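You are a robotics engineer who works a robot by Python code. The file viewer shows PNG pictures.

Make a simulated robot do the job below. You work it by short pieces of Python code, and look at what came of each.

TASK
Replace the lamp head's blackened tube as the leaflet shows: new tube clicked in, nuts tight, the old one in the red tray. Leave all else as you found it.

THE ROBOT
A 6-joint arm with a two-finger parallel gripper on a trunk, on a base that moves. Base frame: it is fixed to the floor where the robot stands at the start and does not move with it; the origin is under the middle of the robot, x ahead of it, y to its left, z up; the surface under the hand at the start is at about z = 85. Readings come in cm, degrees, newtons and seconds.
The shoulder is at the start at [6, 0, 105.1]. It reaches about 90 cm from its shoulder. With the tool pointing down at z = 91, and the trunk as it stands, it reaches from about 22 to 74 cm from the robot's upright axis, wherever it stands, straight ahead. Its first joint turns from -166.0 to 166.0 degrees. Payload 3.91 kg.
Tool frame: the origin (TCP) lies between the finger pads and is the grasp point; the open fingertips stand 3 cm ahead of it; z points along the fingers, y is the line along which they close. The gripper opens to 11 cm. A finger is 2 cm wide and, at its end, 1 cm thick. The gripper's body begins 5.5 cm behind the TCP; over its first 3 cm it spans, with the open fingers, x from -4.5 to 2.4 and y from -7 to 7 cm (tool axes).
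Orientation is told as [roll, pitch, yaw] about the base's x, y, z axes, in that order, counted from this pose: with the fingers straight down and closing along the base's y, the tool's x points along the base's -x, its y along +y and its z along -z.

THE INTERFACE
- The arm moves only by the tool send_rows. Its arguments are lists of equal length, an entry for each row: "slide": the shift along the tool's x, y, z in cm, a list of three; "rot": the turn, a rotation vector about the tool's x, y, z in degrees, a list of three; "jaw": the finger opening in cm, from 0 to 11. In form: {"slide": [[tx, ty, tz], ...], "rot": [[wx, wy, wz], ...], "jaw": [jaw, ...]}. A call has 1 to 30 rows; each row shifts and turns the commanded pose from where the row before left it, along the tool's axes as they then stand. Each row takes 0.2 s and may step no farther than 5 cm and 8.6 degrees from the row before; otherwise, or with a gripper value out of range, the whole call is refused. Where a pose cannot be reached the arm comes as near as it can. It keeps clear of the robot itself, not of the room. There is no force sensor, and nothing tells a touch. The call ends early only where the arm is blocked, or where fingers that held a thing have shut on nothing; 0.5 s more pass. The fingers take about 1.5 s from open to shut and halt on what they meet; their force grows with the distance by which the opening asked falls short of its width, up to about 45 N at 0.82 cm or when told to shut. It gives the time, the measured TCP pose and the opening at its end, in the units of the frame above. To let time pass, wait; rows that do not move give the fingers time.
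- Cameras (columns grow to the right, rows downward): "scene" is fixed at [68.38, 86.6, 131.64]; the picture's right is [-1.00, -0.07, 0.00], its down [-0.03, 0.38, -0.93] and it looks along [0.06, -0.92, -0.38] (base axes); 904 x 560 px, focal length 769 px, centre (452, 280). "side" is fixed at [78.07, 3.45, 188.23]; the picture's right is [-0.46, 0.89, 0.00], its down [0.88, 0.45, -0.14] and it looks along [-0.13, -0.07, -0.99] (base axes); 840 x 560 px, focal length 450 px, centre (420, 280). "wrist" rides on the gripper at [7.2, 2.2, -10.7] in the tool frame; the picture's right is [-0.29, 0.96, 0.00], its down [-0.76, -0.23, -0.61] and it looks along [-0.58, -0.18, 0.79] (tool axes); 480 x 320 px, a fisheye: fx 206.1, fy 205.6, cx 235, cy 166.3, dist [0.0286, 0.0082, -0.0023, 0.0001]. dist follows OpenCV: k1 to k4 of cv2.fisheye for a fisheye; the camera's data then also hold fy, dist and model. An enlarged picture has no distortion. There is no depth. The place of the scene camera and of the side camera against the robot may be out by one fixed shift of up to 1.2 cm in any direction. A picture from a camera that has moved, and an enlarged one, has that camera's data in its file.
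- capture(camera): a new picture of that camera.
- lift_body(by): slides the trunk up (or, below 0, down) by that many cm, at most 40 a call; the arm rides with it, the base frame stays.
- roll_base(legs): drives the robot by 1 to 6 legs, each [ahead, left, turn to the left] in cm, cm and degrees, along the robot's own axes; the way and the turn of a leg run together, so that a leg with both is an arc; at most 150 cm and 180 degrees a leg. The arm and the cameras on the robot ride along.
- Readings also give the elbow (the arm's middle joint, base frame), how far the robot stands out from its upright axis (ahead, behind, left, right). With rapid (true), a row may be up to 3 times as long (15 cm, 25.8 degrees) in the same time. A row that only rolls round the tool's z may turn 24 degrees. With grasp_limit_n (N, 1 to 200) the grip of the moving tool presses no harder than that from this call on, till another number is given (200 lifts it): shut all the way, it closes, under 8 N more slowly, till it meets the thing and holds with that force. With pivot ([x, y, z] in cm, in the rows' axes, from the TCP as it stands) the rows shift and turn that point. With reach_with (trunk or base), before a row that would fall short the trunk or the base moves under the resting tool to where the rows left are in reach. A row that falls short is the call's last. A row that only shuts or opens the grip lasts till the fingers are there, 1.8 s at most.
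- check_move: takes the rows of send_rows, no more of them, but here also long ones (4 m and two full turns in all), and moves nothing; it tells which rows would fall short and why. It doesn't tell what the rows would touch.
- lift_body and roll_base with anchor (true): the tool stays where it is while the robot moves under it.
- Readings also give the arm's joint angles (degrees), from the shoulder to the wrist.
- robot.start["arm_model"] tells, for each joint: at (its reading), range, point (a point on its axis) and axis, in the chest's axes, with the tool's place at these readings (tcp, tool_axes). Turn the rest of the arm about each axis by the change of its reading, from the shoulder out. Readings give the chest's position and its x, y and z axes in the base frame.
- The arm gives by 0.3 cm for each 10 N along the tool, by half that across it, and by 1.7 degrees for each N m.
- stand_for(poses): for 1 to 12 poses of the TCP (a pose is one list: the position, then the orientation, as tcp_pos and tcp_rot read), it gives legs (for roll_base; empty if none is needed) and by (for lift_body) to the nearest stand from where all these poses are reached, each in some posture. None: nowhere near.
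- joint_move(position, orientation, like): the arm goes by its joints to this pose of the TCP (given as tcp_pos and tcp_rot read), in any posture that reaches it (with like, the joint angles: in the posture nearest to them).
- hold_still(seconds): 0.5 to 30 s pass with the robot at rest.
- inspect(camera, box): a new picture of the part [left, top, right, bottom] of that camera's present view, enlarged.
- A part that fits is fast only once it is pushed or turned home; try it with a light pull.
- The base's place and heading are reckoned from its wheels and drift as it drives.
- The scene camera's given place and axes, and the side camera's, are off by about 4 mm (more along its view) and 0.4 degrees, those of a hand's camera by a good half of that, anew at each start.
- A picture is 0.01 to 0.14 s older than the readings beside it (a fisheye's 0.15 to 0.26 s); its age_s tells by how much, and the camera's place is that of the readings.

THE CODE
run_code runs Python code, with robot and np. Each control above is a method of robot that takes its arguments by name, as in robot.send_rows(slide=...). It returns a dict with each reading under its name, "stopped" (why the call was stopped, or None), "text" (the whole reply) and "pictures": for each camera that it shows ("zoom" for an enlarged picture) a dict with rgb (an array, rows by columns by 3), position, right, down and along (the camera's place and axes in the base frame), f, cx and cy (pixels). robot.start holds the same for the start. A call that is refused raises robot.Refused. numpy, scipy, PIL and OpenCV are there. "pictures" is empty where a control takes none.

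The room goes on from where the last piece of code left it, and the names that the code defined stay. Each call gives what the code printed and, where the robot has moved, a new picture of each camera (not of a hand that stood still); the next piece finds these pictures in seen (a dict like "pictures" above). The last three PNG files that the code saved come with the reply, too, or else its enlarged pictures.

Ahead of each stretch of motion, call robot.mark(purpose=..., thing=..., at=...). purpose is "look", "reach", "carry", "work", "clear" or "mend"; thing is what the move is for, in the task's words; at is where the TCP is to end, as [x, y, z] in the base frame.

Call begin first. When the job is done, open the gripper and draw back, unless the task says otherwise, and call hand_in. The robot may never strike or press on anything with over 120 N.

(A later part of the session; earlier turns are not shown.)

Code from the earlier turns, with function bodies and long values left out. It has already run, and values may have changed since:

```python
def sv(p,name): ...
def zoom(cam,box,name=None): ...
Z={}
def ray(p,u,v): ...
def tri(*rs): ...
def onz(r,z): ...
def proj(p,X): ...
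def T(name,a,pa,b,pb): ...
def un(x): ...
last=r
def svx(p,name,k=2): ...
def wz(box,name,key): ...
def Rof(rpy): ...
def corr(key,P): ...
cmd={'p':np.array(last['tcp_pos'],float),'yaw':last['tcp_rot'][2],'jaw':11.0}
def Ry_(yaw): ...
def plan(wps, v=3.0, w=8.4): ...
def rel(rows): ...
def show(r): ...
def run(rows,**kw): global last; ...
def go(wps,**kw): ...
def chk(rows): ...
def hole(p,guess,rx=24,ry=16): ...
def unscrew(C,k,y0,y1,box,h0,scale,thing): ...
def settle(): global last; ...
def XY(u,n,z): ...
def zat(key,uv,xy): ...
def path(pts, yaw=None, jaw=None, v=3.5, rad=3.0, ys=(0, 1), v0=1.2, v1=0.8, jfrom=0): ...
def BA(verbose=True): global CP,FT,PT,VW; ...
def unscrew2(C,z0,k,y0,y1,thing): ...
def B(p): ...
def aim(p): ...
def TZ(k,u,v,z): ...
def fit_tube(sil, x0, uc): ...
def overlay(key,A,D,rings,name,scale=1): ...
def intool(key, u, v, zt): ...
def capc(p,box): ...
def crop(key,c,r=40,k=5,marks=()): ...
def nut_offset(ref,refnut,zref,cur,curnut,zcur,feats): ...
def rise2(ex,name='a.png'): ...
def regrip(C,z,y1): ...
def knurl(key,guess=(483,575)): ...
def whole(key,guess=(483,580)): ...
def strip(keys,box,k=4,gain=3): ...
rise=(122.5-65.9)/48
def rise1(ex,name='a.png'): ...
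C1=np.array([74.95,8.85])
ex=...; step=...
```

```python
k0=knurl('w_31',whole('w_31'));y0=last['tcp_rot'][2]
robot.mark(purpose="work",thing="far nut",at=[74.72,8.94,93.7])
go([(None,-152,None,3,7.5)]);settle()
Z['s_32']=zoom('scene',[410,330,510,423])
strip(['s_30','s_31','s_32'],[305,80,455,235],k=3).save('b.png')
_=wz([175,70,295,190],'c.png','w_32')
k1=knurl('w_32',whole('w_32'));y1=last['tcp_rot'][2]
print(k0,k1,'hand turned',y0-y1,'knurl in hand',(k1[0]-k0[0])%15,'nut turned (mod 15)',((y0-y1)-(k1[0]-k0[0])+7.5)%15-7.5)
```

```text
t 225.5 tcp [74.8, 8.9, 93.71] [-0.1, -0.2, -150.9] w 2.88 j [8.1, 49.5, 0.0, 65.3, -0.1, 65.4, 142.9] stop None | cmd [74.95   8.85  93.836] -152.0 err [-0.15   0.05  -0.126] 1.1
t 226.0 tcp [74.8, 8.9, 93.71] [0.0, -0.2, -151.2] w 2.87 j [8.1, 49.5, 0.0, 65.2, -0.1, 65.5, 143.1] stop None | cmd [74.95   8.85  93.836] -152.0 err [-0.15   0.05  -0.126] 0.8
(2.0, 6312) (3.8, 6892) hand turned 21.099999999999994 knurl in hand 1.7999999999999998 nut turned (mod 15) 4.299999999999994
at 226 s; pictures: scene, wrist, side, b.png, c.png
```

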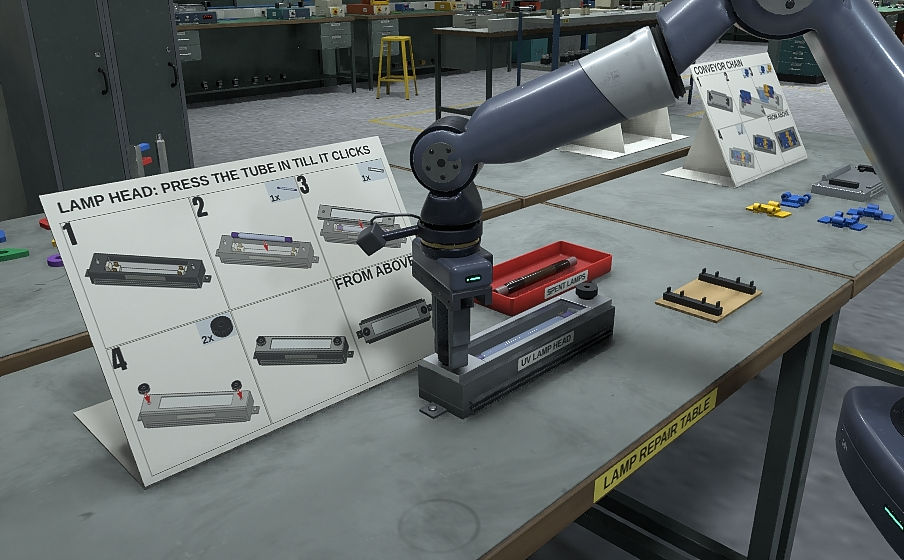

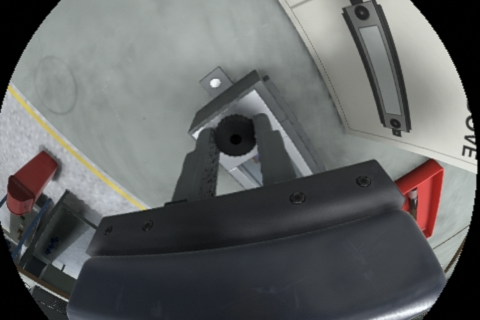

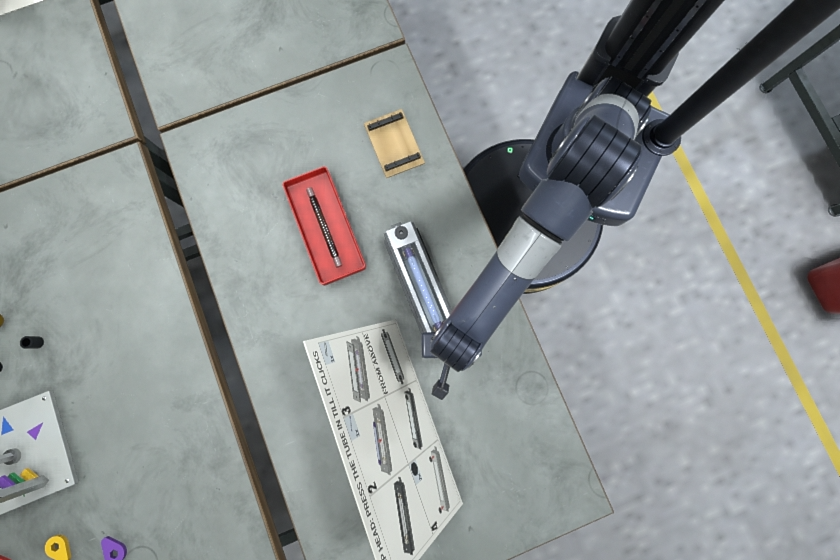

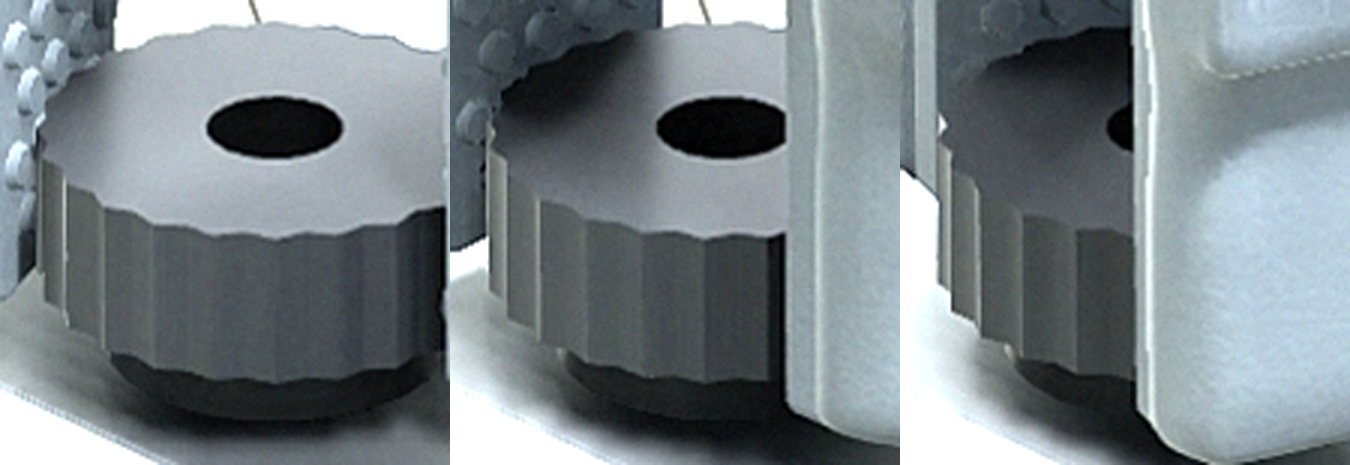

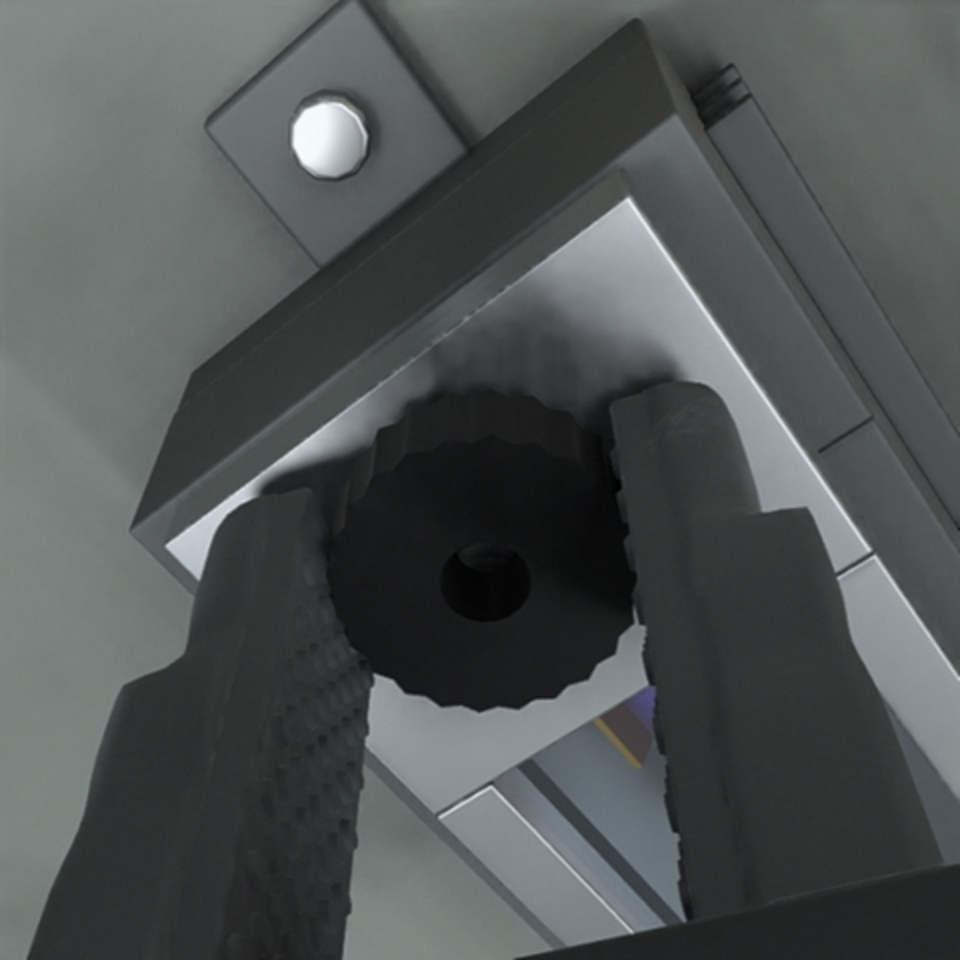

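```python
def edges(p):
    g=np.asarray(p['rgb']).astype(float).mean(2);out=[]
    for u in range(377,382):
        col=g[108:137,u];lo=np.median(col[12:17]);t=np.median(col[:4]);b=np.median(col[-4:])
        top=108+np.clip((col[:14]-lo)/(t-lo),0,1)[2:].sum()+2;bot=137-np.clip((col[15:]-lo)/(b-lo),0,1)[:-2].sum()-2
        out.append((top+bot)/2)
    return np.mean(out)
for k in('s_n1','s_30','s_31','s_32'):print(k,round(edges(Z[k]),2))
print([round(edges(zoom('scene',[410,330,510,423])),2) for _ in range(3)])
for k in('s_n1','s_30','s_31'):print(k,hole(Z[k],(392,122),20,18))
```

```text
s_n1 122.56
s_30 122.69
s_31 122.67
s_32 122.78
[np.float64(122.83), np.float64(122.84), np.float64(122.82)]
s_n1 [394.946 122.514 672.742]
s_30 [394.956 122.61  670.023]
s_31 [394.696 122.652 668.363]
at 226 s; pictures: 274_zoom.png, 275_zoom.png, 276_zoom.png
```

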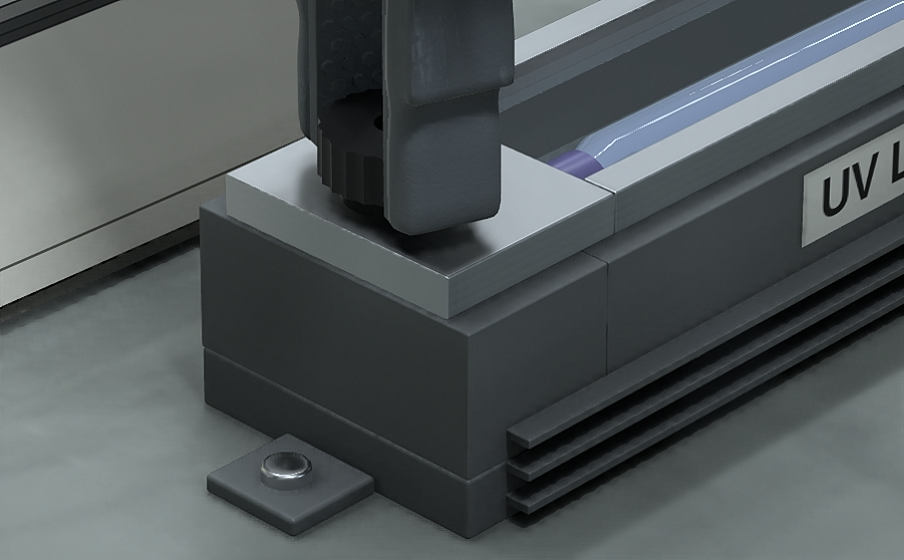

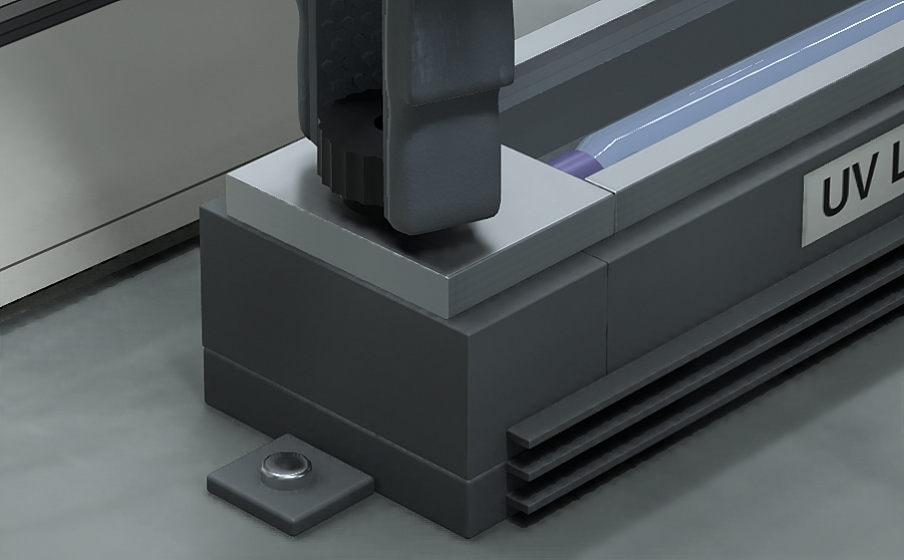

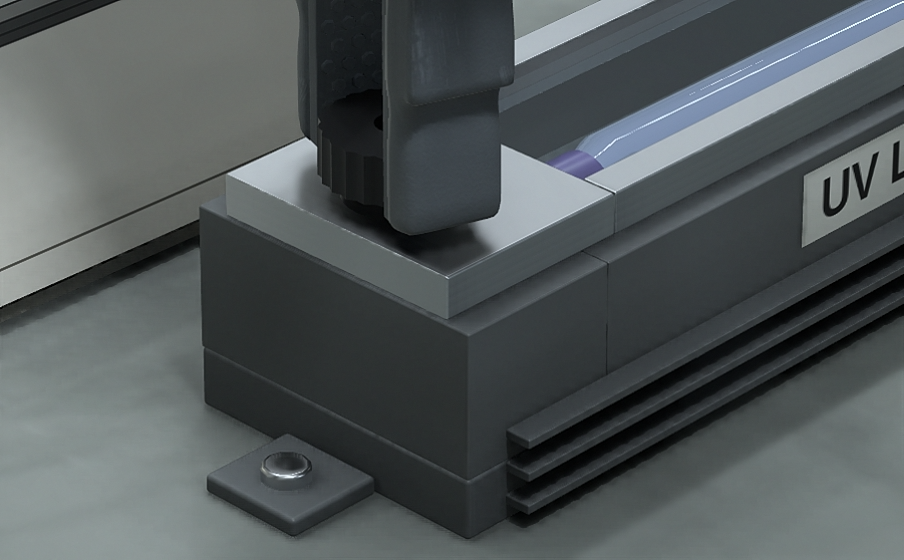

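```python
E=XY(50,39,108)
robot.mark(purpose="clear",thing="far nut",at=list(E))
go([(None,None,4.6)])
c=cmd['p']
run(path([[c[0],c[1],100],E],jaw=11,rad=3,v=3.5,jfrom=0.2))
print(rise1(0,None),rise2(0,None))
zoom('scene',[405,230,665,425],'a.png')
zoom('side',[270,160,520,370],'b.png')
```

```text
t 226.5 tcp [74.8, 8.93, 93.74] [-0.1, -0.3, -151.7] w 4.55 j [8.1, 49.5, 0.0, 65.2, -0.1, 65.6, 143.6] stop None | cmd [74.95   8.85  93.836] -152.0 err [-0.15   0.08  -0.096] 0.3
t 229.0 tcp [61.89, 12.68, 107.99] [0.3, 0.0, -151.8] w 11.0 j [5.5, 20.7, 0.0, 84.6, -0.1, 74.5, 146.2] stop None | cmd [ 62.161  12.529 108.   ] -152.0 err [-0.271  0.151 -0.01 ] 0.2
hole [397.049 122.663 722.675] rise -0.003
hole [434.254 161.205 399.304] rise -0.004
-0.0034062116263982034 -0.0037360676797925188
at 229 s; pictures: scene, wrist, side, a.png, b.png
```

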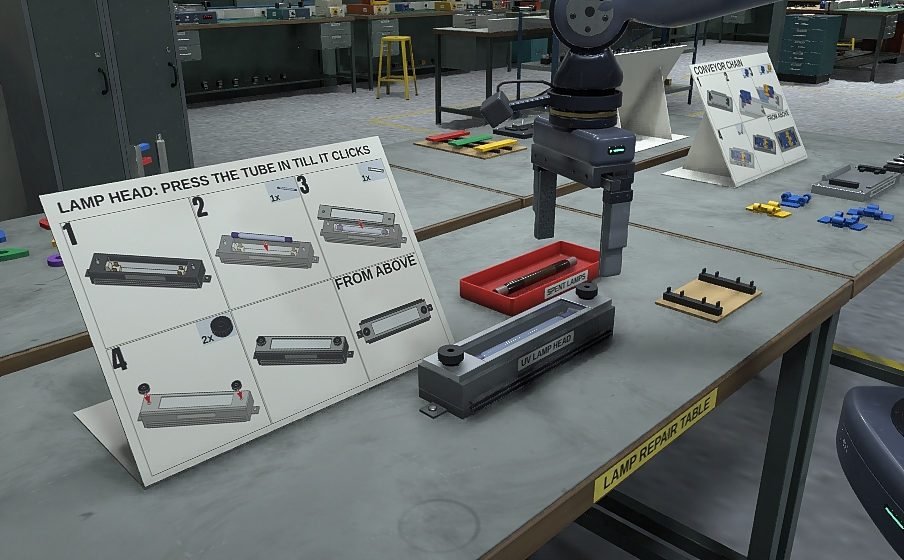

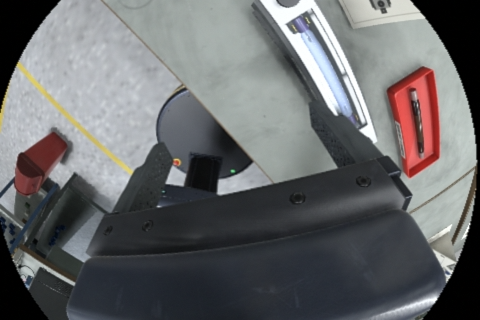

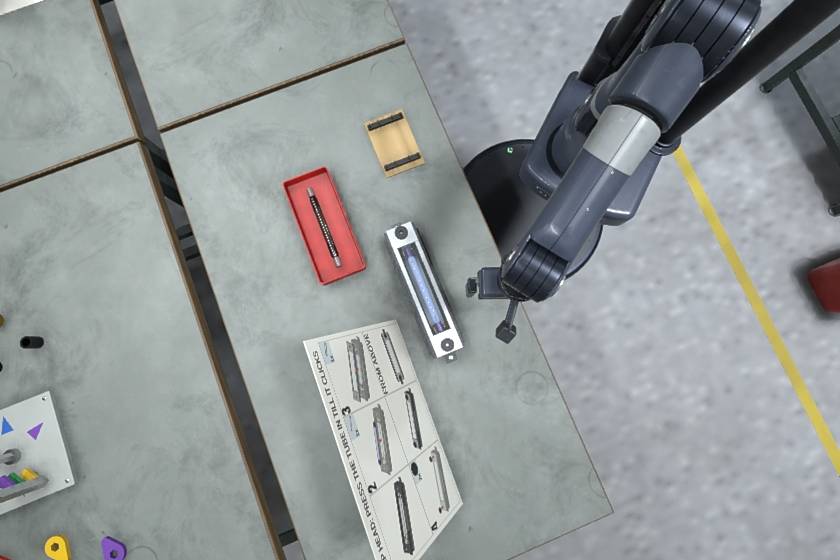

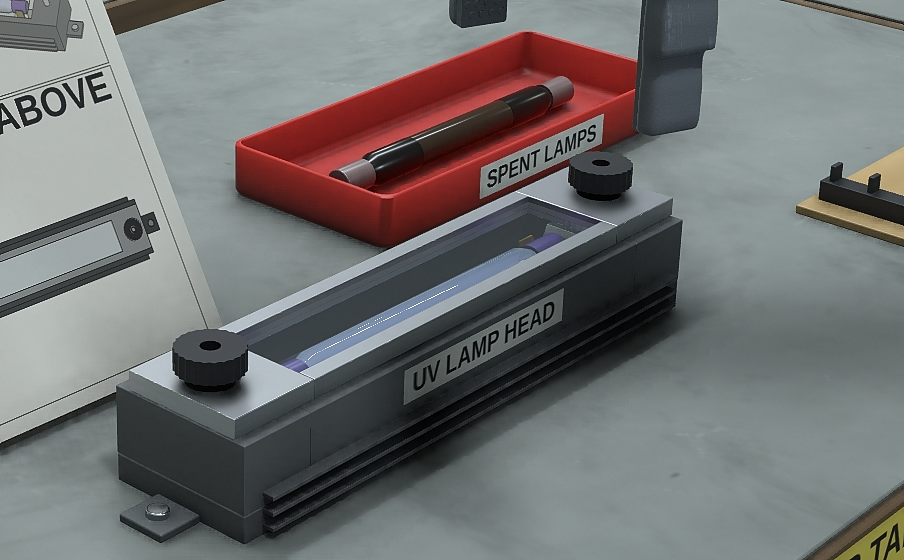

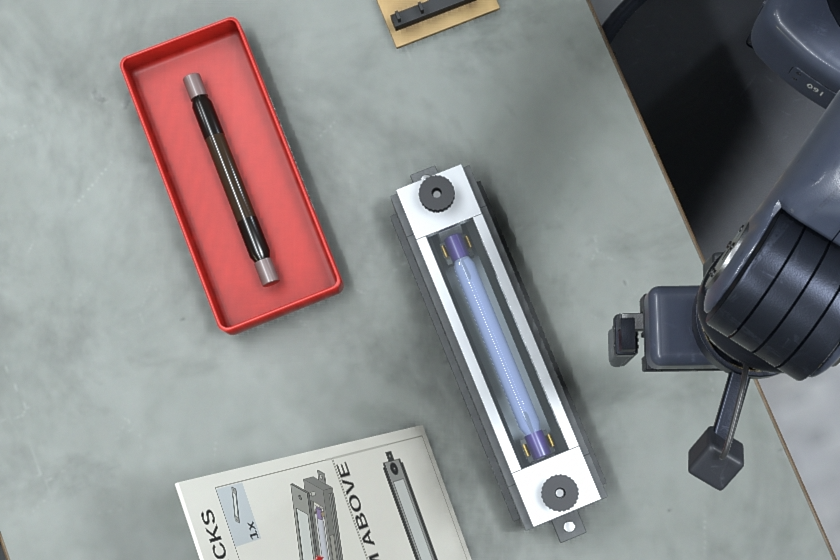

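Request:
hand_in()

```text
Handed in.
```

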